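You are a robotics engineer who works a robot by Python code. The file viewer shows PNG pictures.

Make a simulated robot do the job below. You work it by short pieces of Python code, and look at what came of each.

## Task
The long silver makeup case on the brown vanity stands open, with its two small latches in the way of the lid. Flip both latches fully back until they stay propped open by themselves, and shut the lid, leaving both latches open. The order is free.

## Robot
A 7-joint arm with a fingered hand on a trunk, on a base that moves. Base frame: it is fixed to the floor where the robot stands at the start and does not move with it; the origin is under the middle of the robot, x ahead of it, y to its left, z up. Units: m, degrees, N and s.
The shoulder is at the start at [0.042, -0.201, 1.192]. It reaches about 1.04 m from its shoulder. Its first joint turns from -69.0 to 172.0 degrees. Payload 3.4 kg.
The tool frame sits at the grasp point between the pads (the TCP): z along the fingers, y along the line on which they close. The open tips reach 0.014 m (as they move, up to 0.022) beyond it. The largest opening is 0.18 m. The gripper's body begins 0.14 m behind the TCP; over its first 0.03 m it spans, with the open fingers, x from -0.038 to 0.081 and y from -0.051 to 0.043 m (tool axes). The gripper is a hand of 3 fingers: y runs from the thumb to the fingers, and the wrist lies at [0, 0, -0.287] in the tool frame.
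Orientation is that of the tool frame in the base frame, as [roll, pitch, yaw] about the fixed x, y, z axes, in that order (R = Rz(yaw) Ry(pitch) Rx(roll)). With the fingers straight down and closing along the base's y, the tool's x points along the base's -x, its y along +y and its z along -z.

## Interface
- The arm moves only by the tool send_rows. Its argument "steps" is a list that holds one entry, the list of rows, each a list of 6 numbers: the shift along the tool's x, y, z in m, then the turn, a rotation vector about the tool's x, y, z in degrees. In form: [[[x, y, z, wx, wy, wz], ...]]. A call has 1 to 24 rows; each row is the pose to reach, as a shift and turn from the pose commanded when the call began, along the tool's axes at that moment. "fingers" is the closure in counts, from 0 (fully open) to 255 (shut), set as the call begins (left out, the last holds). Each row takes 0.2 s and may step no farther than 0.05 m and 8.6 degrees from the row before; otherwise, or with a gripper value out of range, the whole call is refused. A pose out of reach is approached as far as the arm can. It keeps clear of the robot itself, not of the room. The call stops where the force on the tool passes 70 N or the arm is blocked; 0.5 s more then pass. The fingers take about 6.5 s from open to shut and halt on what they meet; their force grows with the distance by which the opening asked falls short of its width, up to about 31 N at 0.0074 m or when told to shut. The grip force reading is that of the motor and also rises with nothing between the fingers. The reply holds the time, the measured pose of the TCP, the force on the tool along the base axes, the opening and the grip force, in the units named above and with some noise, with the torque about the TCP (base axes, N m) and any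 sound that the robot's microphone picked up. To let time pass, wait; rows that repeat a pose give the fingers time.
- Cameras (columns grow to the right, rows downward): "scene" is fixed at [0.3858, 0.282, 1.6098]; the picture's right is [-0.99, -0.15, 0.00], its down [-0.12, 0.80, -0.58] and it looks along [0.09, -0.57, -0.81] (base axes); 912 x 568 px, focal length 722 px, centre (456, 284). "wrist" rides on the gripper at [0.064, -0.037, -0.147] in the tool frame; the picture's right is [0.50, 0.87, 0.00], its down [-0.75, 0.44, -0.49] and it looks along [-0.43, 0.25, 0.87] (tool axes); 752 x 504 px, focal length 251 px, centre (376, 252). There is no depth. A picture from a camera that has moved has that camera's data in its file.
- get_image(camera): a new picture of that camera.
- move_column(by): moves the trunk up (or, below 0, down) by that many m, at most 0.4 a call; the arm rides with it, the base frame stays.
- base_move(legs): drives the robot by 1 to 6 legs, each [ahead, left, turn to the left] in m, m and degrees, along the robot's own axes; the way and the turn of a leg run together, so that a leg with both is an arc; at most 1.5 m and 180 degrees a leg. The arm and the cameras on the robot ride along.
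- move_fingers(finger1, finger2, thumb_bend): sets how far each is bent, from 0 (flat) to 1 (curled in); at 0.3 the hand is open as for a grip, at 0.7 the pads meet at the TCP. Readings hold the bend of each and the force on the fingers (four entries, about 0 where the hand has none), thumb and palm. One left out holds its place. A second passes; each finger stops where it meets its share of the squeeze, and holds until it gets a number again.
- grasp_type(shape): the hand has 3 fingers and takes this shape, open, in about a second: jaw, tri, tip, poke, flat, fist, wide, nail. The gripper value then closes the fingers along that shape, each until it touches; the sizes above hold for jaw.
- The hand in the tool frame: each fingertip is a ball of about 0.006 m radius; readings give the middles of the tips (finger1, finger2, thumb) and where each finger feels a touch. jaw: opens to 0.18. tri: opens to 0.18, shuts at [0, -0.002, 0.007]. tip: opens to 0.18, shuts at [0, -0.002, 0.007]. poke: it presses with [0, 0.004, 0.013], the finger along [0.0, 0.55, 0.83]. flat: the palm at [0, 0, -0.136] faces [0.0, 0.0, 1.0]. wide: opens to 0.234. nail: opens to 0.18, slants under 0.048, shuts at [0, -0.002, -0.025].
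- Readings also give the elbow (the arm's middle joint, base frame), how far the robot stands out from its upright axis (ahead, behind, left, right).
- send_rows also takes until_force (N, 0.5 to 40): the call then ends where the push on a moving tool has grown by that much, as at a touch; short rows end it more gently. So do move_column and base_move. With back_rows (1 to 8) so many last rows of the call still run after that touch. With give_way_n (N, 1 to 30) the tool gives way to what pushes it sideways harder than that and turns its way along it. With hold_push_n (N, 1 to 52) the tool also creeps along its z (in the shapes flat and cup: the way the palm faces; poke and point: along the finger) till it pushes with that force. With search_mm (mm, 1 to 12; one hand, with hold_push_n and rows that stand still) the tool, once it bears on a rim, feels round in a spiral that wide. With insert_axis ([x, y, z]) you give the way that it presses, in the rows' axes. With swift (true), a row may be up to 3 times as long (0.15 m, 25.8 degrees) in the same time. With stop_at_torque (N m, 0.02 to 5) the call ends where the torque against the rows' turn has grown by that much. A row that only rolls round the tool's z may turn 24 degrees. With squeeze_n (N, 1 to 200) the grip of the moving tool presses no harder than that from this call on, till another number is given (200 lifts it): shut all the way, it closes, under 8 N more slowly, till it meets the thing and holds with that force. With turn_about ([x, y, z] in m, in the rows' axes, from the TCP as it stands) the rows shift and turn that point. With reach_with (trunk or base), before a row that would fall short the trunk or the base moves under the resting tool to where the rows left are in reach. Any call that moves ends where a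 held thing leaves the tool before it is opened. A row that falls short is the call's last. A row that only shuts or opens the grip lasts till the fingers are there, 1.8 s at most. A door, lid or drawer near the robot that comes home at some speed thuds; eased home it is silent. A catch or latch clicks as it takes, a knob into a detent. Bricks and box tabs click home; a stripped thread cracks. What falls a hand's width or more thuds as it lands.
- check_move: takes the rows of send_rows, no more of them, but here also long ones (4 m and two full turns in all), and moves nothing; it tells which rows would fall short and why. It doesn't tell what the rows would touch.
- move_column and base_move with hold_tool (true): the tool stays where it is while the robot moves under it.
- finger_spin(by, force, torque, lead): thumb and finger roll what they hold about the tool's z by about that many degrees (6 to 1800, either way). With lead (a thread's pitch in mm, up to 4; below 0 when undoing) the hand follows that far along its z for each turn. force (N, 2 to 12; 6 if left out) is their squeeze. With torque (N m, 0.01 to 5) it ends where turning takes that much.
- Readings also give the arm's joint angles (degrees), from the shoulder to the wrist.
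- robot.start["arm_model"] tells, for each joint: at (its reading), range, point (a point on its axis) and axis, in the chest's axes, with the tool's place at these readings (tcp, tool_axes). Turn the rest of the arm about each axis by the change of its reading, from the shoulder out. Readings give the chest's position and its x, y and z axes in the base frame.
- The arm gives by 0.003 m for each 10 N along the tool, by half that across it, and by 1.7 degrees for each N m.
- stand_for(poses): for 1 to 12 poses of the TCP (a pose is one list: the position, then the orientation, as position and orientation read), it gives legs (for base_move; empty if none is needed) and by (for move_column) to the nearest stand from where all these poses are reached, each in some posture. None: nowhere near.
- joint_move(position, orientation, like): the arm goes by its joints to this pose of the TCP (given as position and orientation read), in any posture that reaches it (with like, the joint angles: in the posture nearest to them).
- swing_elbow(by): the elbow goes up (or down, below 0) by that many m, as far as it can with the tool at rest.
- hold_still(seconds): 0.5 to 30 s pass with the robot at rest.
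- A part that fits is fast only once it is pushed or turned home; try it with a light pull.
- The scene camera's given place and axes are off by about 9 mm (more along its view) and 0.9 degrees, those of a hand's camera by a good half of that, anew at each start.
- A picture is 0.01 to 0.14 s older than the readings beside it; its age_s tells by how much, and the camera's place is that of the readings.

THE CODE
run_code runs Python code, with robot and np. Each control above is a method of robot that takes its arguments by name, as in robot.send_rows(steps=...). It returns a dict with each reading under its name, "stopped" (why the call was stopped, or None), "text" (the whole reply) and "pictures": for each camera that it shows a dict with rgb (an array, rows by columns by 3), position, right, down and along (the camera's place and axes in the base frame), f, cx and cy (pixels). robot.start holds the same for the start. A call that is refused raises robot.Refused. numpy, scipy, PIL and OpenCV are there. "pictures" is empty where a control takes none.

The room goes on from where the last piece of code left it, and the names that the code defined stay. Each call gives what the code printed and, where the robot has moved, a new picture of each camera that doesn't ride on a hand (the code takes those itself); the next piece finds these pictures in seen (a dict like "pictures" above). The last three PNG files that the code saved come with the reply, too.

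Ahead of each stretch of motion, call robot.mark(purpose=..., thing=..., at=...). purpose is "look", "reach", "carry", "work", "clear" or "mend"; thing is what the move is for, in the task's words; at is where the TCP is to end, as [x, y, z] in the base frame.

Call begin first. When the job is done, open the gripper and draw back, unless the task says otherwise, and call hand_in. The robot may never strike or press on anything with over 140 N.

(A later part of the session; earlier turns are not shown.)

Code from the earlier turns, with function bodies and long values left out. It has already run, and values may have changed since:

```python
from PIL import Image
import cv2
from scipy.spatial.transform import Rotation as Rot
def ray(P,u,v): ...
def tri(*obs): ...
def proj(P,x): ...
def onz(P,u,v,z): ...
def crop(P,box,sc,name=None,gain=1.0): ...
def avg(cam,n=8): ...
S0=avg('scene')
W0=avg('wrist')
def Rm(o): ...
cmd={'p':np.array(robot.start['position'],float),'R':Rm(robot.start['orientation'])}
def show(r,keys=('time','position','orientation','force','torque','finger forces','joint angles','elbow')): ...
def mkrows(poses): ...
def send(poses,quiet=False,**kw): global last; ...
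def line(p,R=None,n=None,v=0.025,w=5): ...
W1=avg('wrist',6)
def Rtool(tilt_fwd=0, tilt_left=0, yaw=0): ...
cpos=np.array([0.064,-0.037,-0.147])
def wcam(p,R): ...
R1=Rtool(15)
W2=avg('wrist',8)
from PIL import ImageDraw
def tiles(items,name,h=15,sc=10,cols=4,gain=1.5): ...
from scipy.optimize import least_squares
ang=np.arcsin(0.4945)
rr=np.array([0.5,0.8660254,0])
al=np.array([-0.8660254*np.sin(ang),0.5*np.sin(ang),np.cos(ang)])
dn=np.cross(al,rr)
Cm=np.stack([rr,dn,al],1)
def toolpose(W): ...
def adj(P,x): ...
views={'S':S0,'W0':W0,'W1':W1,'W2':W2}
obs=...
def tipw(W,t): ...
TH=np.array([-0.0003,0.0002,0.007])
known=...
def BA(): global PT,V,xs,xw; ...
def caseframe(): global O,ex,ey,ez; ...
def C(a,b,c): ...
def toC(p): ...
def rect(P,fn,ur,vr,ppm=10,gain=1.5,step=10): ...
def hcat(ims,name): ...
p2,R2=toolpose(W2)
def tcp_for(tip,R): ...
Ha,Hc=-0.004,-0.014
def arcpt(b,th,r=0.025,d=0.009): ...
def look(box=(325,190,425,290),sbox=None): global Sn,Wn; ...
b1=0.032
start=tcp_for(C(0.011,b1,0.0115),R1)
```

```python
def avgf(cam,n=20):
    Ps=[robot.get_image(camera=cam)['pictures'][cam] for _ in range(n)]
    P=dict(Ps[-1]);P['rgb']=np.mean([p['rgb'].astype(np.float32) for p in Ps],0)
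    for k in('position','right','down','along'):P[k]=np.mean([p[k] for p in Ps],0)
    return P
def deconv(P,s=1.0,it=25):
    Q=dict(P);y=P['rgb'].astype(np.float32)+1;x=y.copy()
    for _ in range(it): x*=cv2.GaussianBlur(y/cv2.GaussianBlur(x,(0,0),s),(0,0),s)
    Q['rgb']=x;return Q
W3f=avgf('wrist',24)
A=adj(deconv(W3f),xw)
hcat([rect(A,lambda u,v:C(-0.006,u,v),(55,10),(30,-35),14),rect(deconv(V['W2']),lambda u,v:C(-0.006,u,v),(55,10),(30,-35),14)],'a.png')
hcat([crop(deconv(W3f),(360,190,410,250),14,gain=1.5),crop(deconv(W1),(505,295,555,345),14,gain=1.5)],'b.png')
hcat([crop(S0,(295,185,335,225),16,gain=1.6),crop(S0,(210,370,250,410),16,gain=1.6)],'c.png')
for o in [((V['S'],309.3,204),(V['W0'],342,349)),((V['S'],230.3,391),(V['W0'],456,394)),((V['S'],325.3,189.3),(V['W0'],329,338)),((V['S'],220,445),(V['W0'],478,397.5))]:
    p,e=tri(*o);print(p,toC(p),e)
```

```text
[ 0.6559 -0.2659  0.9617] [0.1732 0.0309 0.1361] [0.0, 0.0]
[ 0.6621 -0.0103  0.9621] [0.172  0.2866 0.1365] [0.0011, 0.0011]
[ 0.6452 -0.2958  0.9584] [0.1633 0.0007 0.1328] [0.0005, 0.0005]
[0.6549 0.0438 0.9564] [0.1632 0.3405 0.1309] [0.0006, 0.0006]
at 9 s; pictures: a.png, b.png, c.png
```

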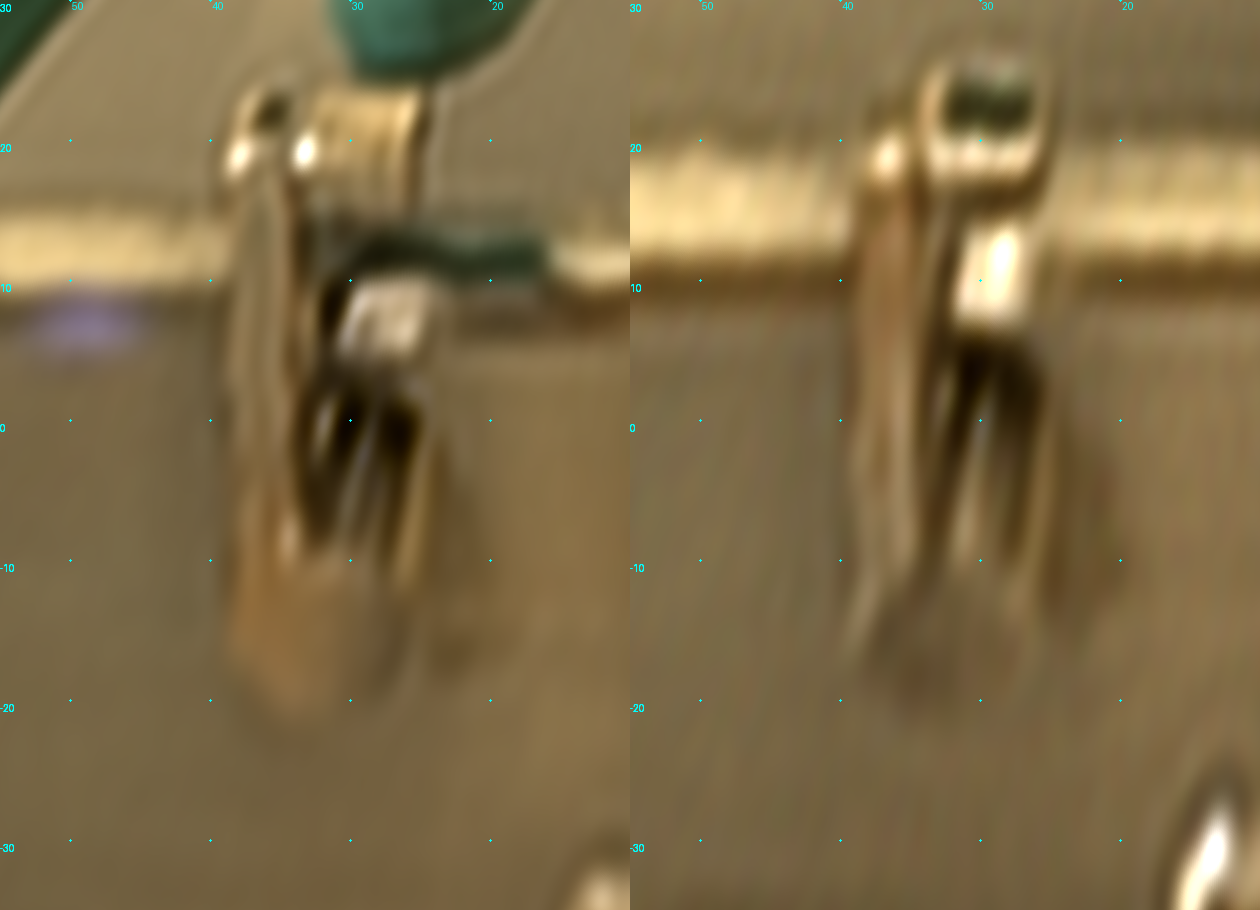

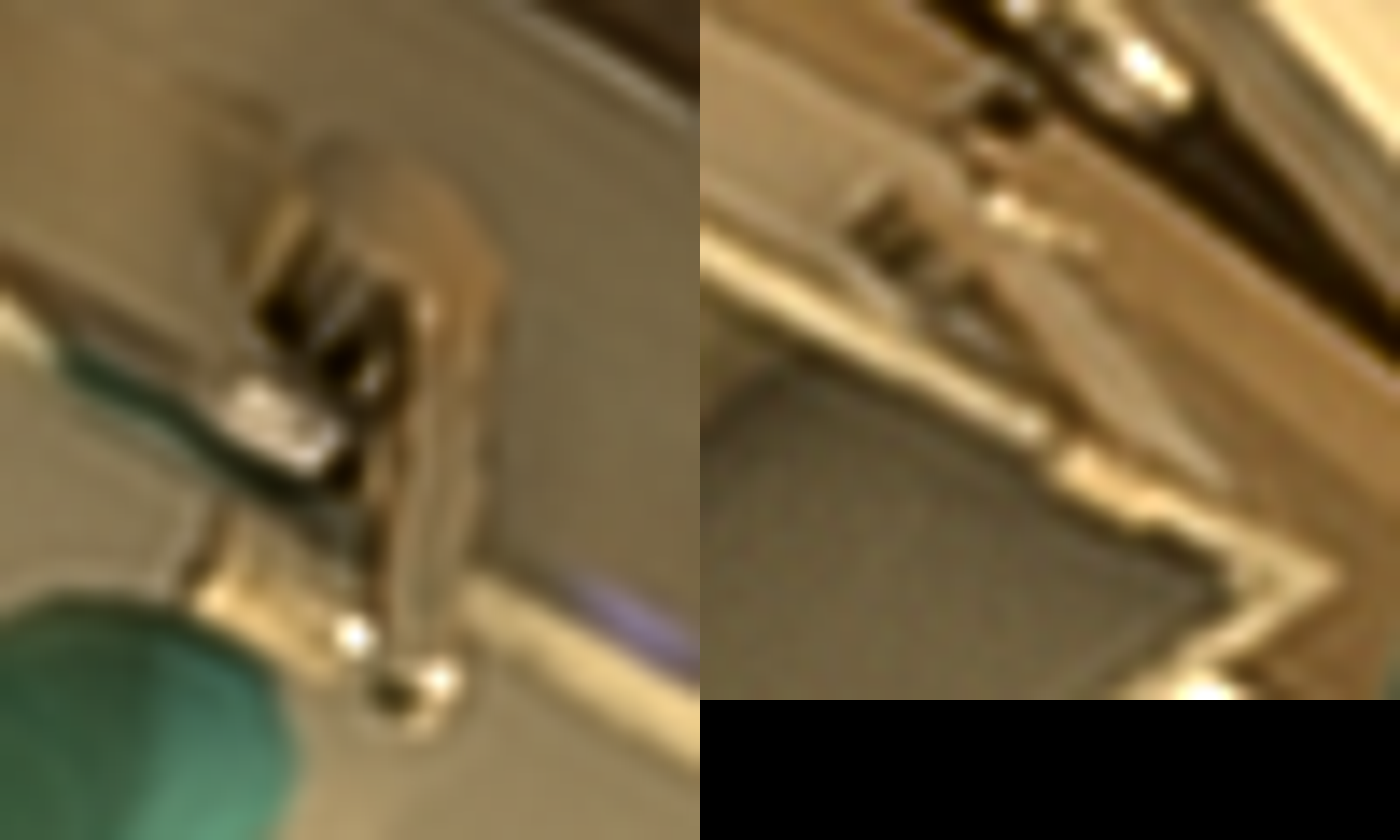

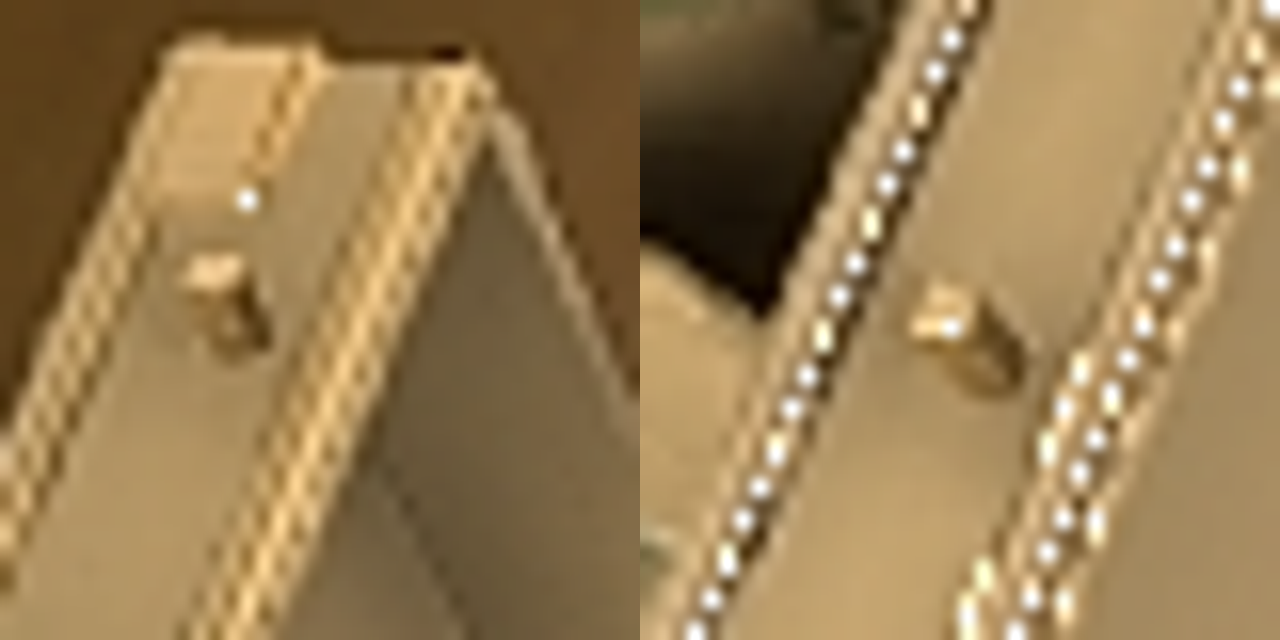

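```python
from scipy.interpolate import CubicSpline
def tipnow(): return cmd['p']+cmd['R'].apply(TH)
def spline(tips,n,Rend=None,ease=True):
    pts=np.array([tipnow()]+list(tips));s=np.r_[0,np.cumsum(np.linalg.norm(np.diff(pts,axis=0),axis=1))];cs=CubicSpline(s/s[-1],pts,bc_type='natural')
    Rend=cmd['R'] if Rend is None else Rend;rv=(cmd['R'].inv()*Rend).as_rotvec();out=[]
    for i in range(1,n+1):
        t=i/n
        if ease:t=3*t*t-2*t**3
        R=cmd['R']*Rot.from_rotvec(rv*t);out.append((tcp_for(cs(t),R),R))
    return out
def hookpt(b0,ph,rad=0.029):
    t=np.radians(ph);a=np.interp(ph,[-10,35],[-0.006,-0.009])
    return C(a,b0+rad*np.sin(t),-0.013+rad*np.cos(t))
ps=spline([C(0.009,0.021,0.012),C(0.002,0.0145,0.012),C(-0.006,0.014,0.012)],6)
robot.mark(purpose='reach',thing='right latch of the makeup case',at=ps[-1][0].tolist())
r=send(ps)
ps=[(tcp_for(hookpt(b1,ph),R1),R1) for ph in np.arange(-25,36,7.5)]
robot.mark(purpose='work',thing='right latch of the makeup case',at=ps[-1][0].tolist())
r=send(ps,until_force=3)
look();W4,S4=Wn,Sn
```

```text
stopped: None {'time': 10.3, 'position': [0.4736, -0.2772, 0.8455], 'orientation': [179.7, 15.1, -179.8], 'force': [-1.3, 0.5, -0.1], 'torque': [0.01, 0.0, -0.01], 'finger forces': [0.0, 0.0, 0.1, 0.1, 0.0, 0.0], 'joint angles': [-37.1, 131.5, 16.6, 120.3, -92.5, 39.3, 148.2], 'elbow': [0.2372, -0.4828, 1.3708]}
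stopped: None {'time': 12.7, 'position': [0.4717, -0.2415, 0.8451], 'orientation': [179.7, 15.0, -179.8], 'force': [0.3, -0.3, 0.5], 'torque': [-0.03, -0.02, 0.02], 'finger forces': [0.0, 0.0, 0.0, 0.0, 0.4, 0.0], 'joint angles': [-42.2, 133.6, 24.2, 121.5, -95.5, 42.6, 155.8], 'elbow': [0.2594, -0.4695, 1.3601]}
  >> touch: [-, -, [-0.0027, 0.0029, 0.0112]]
tip in case frame [-0.0103  0.0488  0.0105] cmd [-0.009   0.0486  0.0108]
at 13 s; pictures: scene, a.png
```

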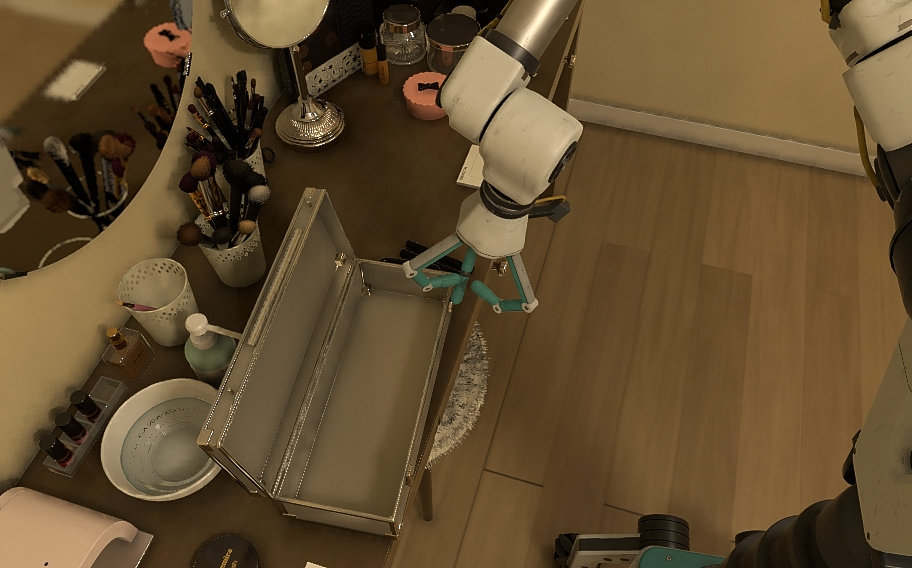

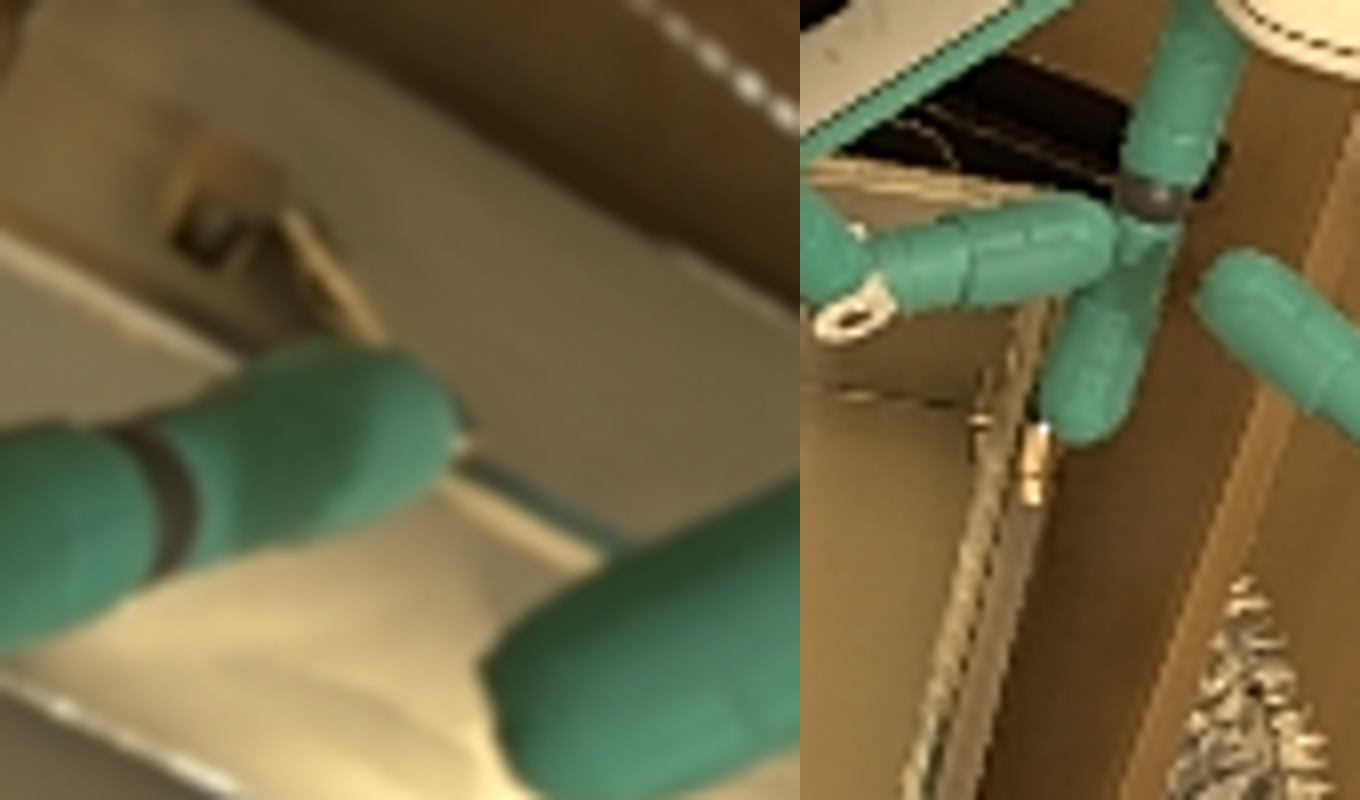

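```python
def hookpt(b0,ph,rad=0.029):
    t=np.radians(ph);a=np.interp(ph,[-10,40],[-0.005,-0.0072])
    return C(a,b0+rad*np.sin(t),-0.013+rad*np.cos(t))
ps=[(tcp_for(hookpt(b1,ph),R1),R1) for ph in np.arange(40,101,5)]
robot.mark(purpose='work',thing='right latch of the makeup case',at=ps[-1][0].tolist())
r=send(ps,until_force=2)
look(box=(310,190,410,290));W5,S5=Wn,Sn
hcat([rect(adj(deconv(W,it=10),xw),lambda u,v:C(-0.007,u,v),(80,10),(30,-50),9) for W in(W4,W5)],'b.png')
```

```text
resync
stopped: stopped in row 7: the force on the tool changed by as much as was asked; the commanded pose now lies on the row's line, as far along as the tool got {'time': 14.6, 'position': [0.4736, -0.2356, 0.8372], 'orientation': [179.7, 15.1, -179.8], 'force': [-1.3, 0.2, 1.0], 'torque': [-0.03, 0.01, 0.02], 'finger forces': [0.0, 0.1, 0.0, 0.1, 1.1, 0.1], 'joint angles': [-44.9, 133.7, 26.8, 121.0, -97.2, 43.7, 157.5], 'elbow': [0.2697, -0.4697, 1.353]}
  >> touch: [-, -, [-0.0013, 0.0018, 0.0116]]
tip in case frame [-0.0085  0.0562  0.0029] cmd [-0.0078  0.0563  0.005 ]
at 15 s; pictures: scene, a.png, b.png
```

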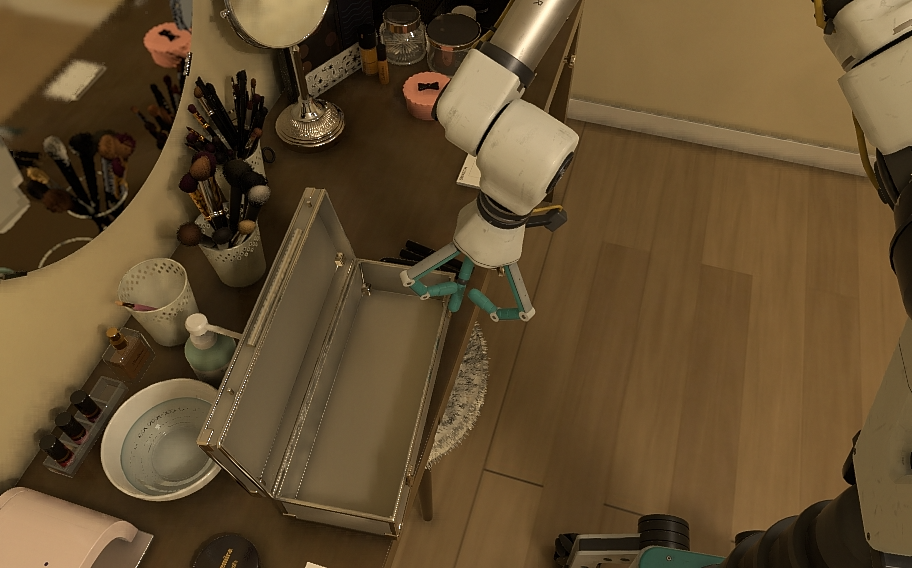

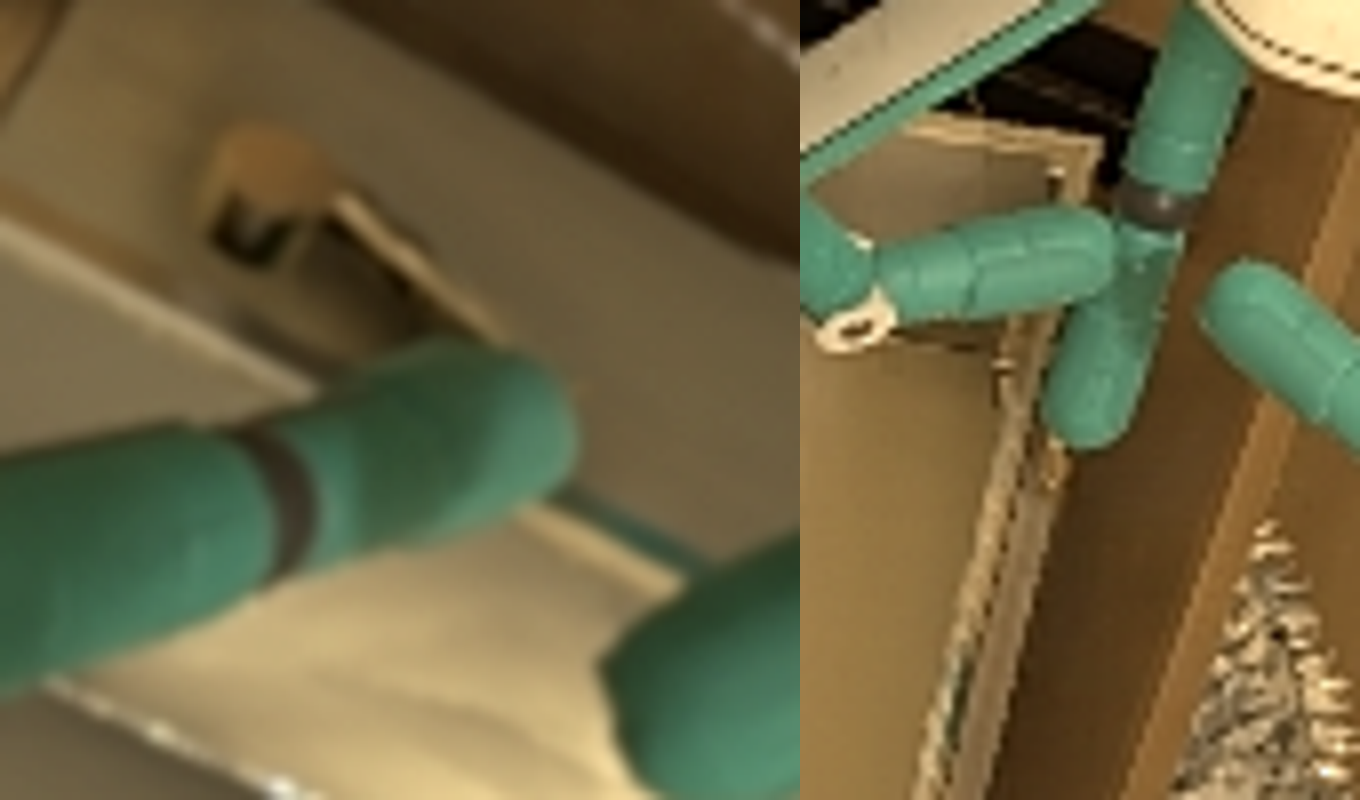

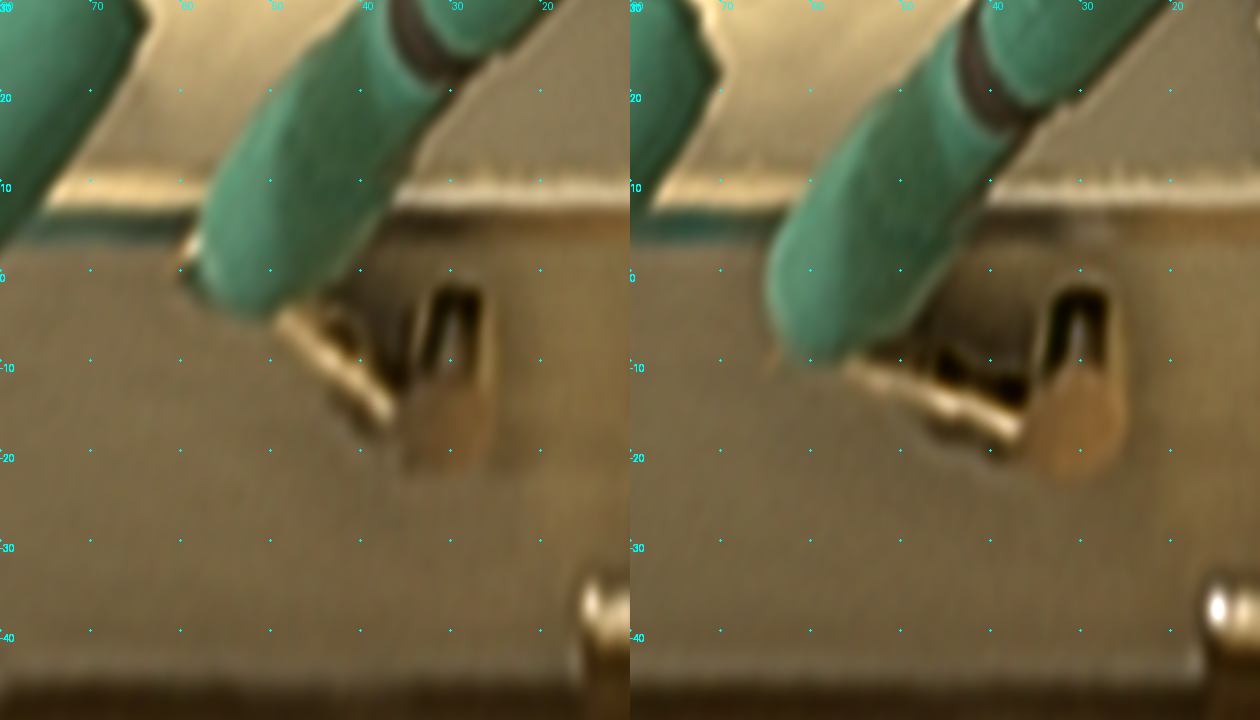

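```python
cmd['p']=tcp_for(C(-0.0072,0.0562,0.0027),R1);cmd['R']=R1
ps=[(tcp_for(C(-0.0072,0.0562+0.0004*k,0.0027-0.001*k),R1),R1) for k in(1,2)]
robot.mark(purpose='work',thing='right latch of the makeup case',at=ps[-1][0].tolist())
r=send(ps);print(r['fingertips'])
look(box=(310,190,410,290));W6,S6=Wn,Sn
hcat([rect(adj(deconv(W,it=10),xw),lambda u,v:C(-0.007,u,v),(80,10),(30,-50),9) for W in(W5,W6)],'b.png')
```

```text
stopped: None {'time': 15.2, 'position': [0.4724, -0.2347, 0.8354], 'orientation': [179.7, 15.1, -179.8], 'force': [-2.0, -1.2, 3.9], 'torque': [-0.02, 0.02, -0.03], 'finger forces': [0.1, 0.0, 0.0, 0.1, 4.0, 0.0], 'joint angles': [-45.0, 133.8, 26.8, 121.2, -97.4, 43.6, 157.8], 'elbow': [0.2727, -0.4706, 1.35]}
  >> touch: [-, -, [-0.0021, -0.0004, 0.0119]]
[[0.0143, 0.0081, -0.0459], [-0.0139, 0.0082, -0.046], [-0.0008, -0.0003, 0.0084]]
tip in case frame [-0.0091  0.058   0.0038] cmd [-0.0072  0.057   0.0007]
at 15 s; pictures: scene, a.png, b.png
```

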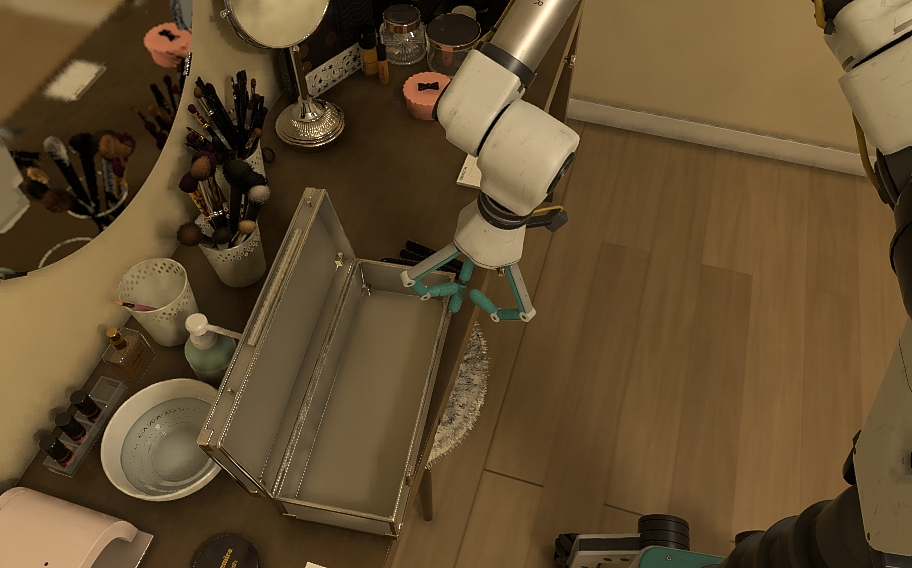

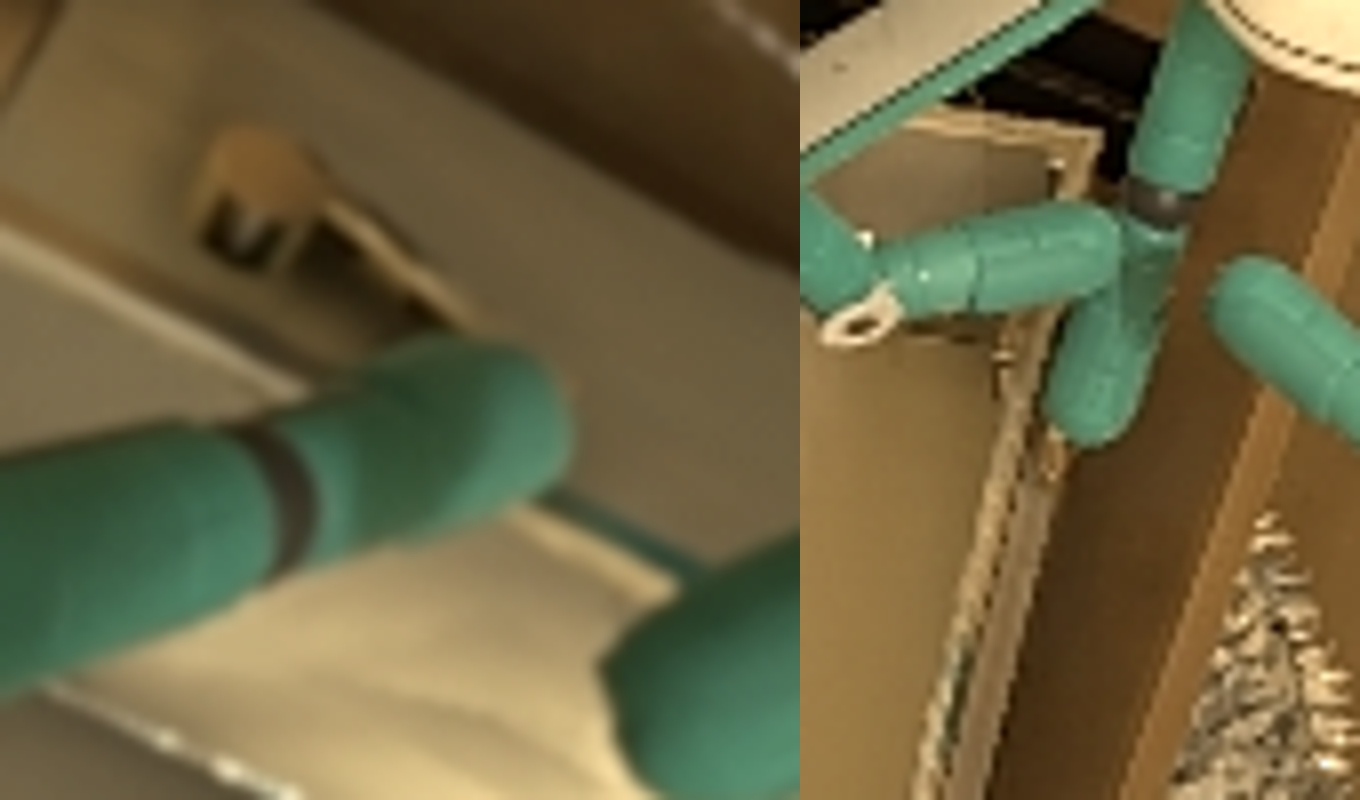

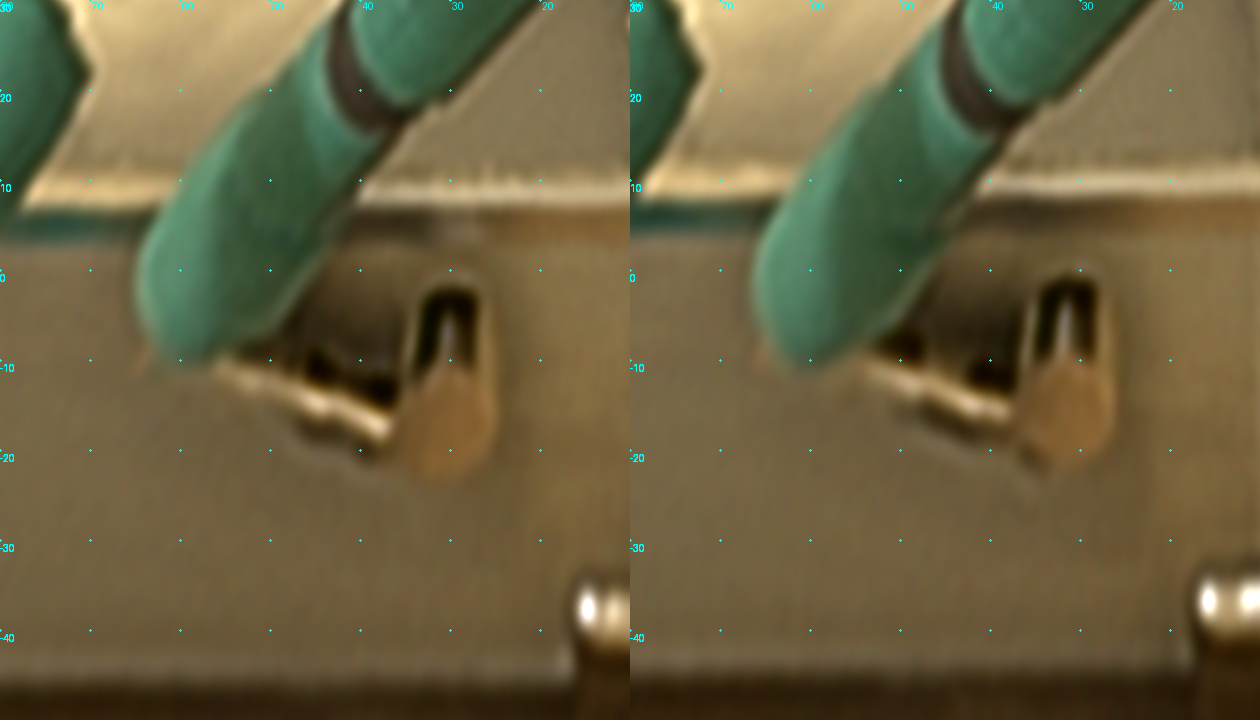

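```python
ps=spline([C(-0.008,0.056,0.015),C(-0.005,0.054,0.042)],5)
robot.mark(purpose='clear',thing='right latch of the makeup case',at=ps[-1][0].tolist())
r=send(ps);print(r['fingertips'])
look(box=(320,160,420,260));W7,S7=Wn,Sn
hcat([rect(adj(deconv(W,it=10),xw),lambda u,v:C(-0.007,u,v),(80,10),(30,-50),9) for W in(W6,W7)],'b.png')
b2=0.2875
for tf,tl,yw in [(15,0,0),(10,20,0),(10,25,0),(5,25,0),(10,30,0),(10,25,30),(10,25,60)]:
    R=Rtool(tf,tl,yw)
    t=robot.check_move(steps=[mkrows([(tcp_for(C(-0.005,b2-0.02,0.04),R),R),(tcp_for(hookpt(b2,-35),R),R),(tcp_for(hookpt(b2,65),R),R)])])['text']
    print(tf,tl,yw,t.split('\n')[0])
```

```text
stopped: None {'time': 16.8, 'position': [0.4743, -0.2371, 0.8768], 'orientation': [179.7, 15.0, -179.8], 'force': [-0.2, -0.1, 0.0], 'torque': [0.01, -0.02, -0.01], 'finger forces': [0.0, 0.0, 0.0, 0.0, 0.0, 0.1], 'joint angles': [-39.1, 131.6, 26.7, 121.9, -91.2, 46.9, 152.0], 'elbow': [0.2447, -0.4818, 1.3678]}
[[0.0143, 0.0081, -0.0459], [-0.0139, 0.0082, -0.046], [-0.0008, -0.0003, 0.0084]]
tip in case frame [-0.0084  0.0563  0.0441] cmd [-0.005  0.054  0.042]
15 0 0 would fall short: row 1, 2, 3 (row 1: joint 1, 2, 7 at its end (1 is at the shoulder); short by 0.046 m and 1.0 degrees; another posture of the arm reaches the last pose; with reach_with the robot looks for a place from which the rows are in reach)
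10 20 0 would fall short: row 3 (row 3: joint 1, 2 at its end (1 is at the shoulder); short by 0.017 m and 0.0 degrees; another posture of the arm reaches the last pose; with reach_with the robot looks for a place from which the rows are in reach)
10 25 0 every row is in reach
5 25 0 would fall short: row 3 (row 3: joint 1, 2 at its end (1 is at the shoulder); short by 0.005 m and 0.0 degrees; another posture of the arm reaches the last pose; with reach_with the robot looks for a place from which the rows are in reach)
10 30 0 every row is in reach
10 25 30 every row is in reach
10 25 60 every row is in reach
at 17 s; pictures: scene, a.png, b.png
```

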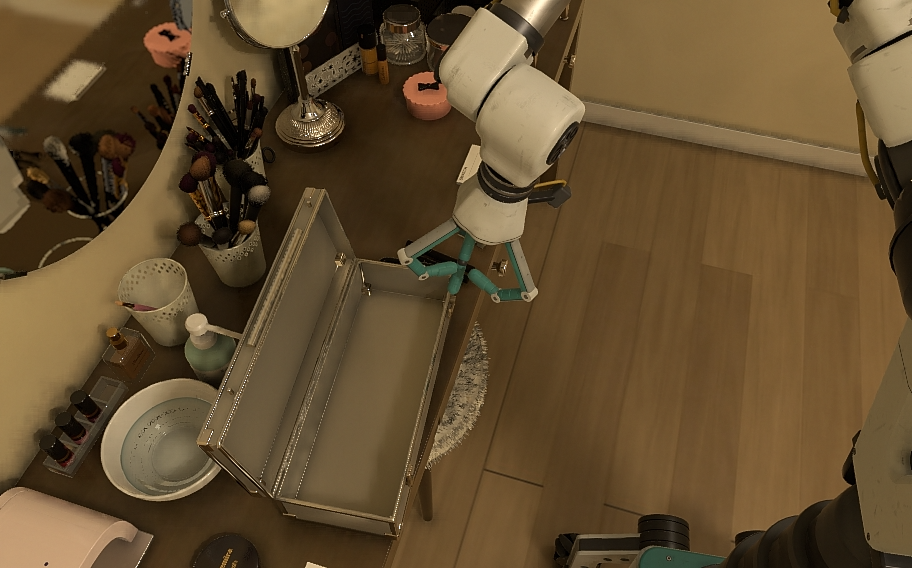

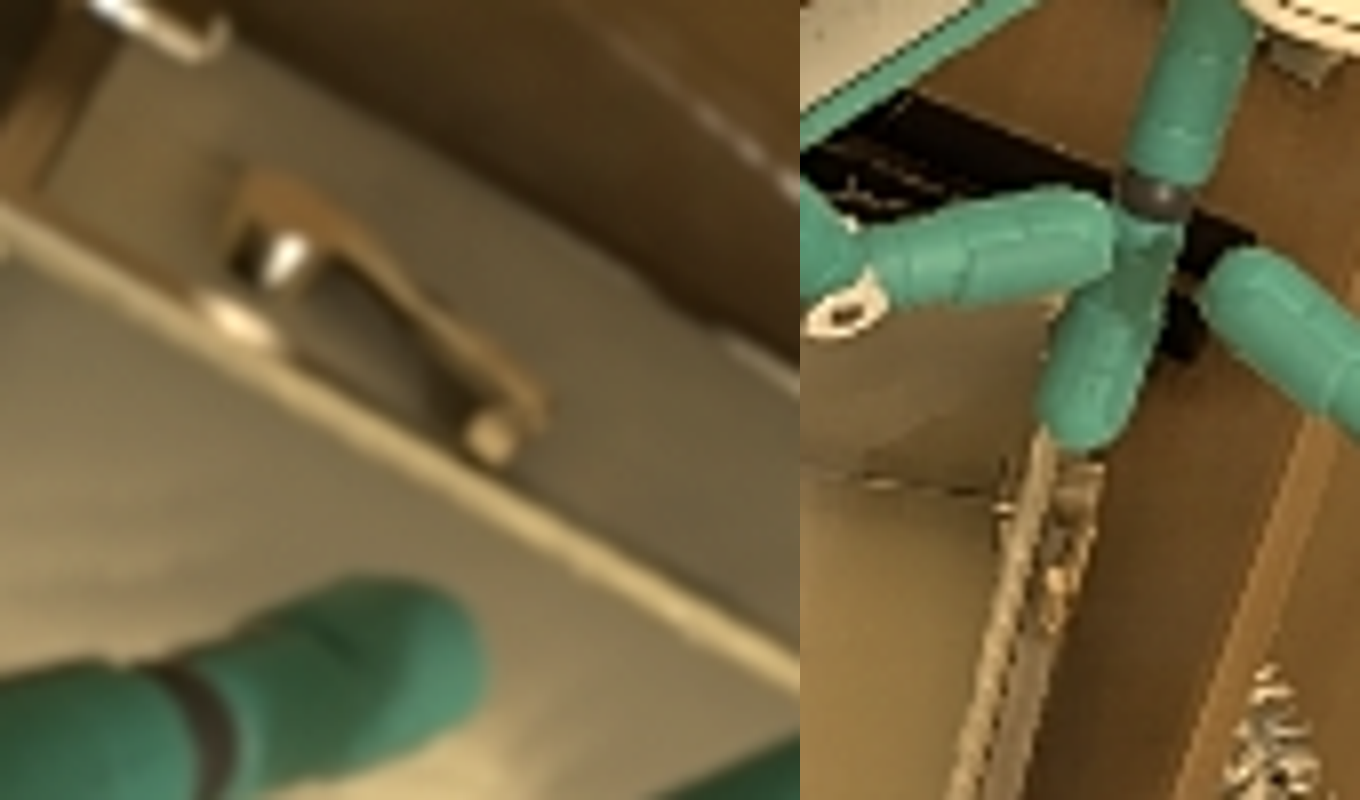

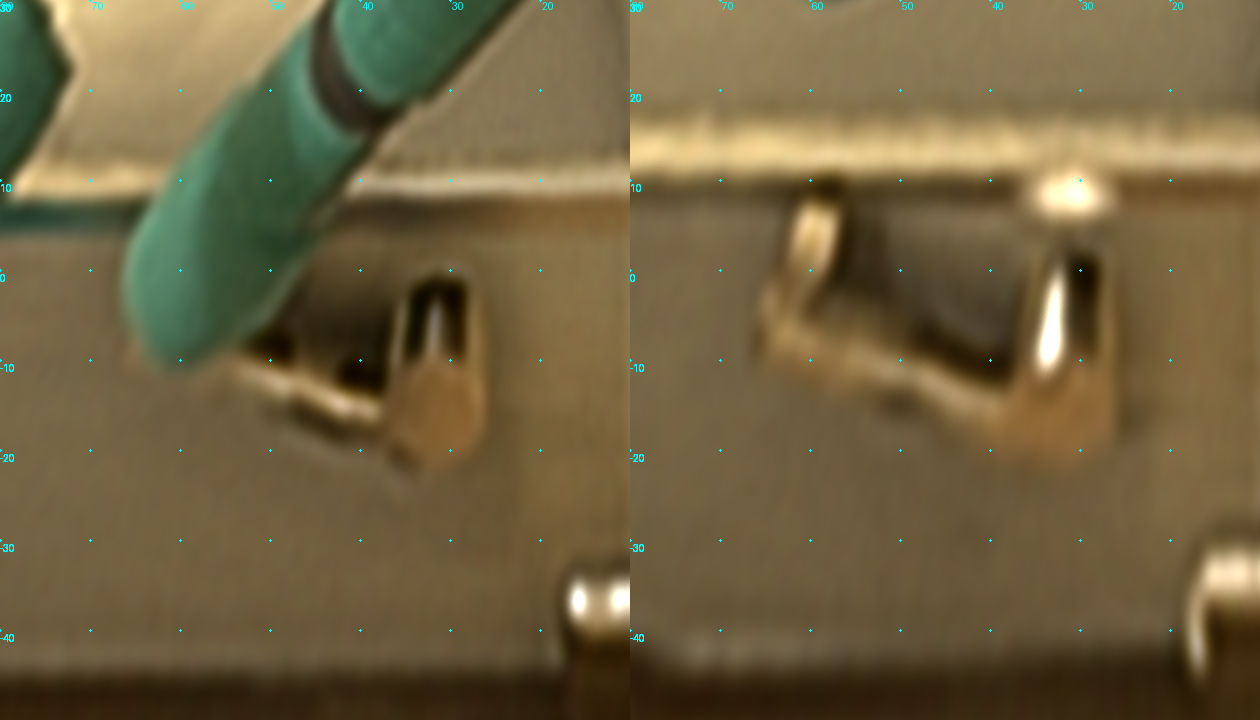

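```python
hcat([crop(S0,(280,215,320,255),16,gain=1.6),crop(S0,(232,320,272,360),16,gain=1.6)],'a.png')
c=Image.new('RGB',(1400,1200))
c.paste(crop(deconv(W1,it=8),(250,405,530,504),5,gain=1.0),(0,0));c.paste(crop(deconv(W0,it=8),(315,325,490,410),8,gain=1.0),(0,500));c.save('b.png')
hcat([crop(S0,(190,420,300,530),7,gain=1.6),crop(S0,(370,480,420,550),11,gain=1.6)],'c.png')
def pose6(p,R):return [float(v) for v in list(p)+list(R.as_euler('xyz',degrees=True))]
P_=[pose6(tcp_for(hookpt(b2,ph),R1),R1) for ph in(-35,65)]+[pose6(C(0.17,0.16,0.13),Rtool(0,0,-90)),pose6(C(0.04,0.16,0.1),Rtool(40,0,-90)),pose6(C(-0.01,0.16,0.0),Rtool(70,0,-90))]
print(robot.stand_for(poses=P_)['text'])
```

```text
legs: []
by: 0.0
at 17 s; pictures: scene, a.png, b.png, c.png
```

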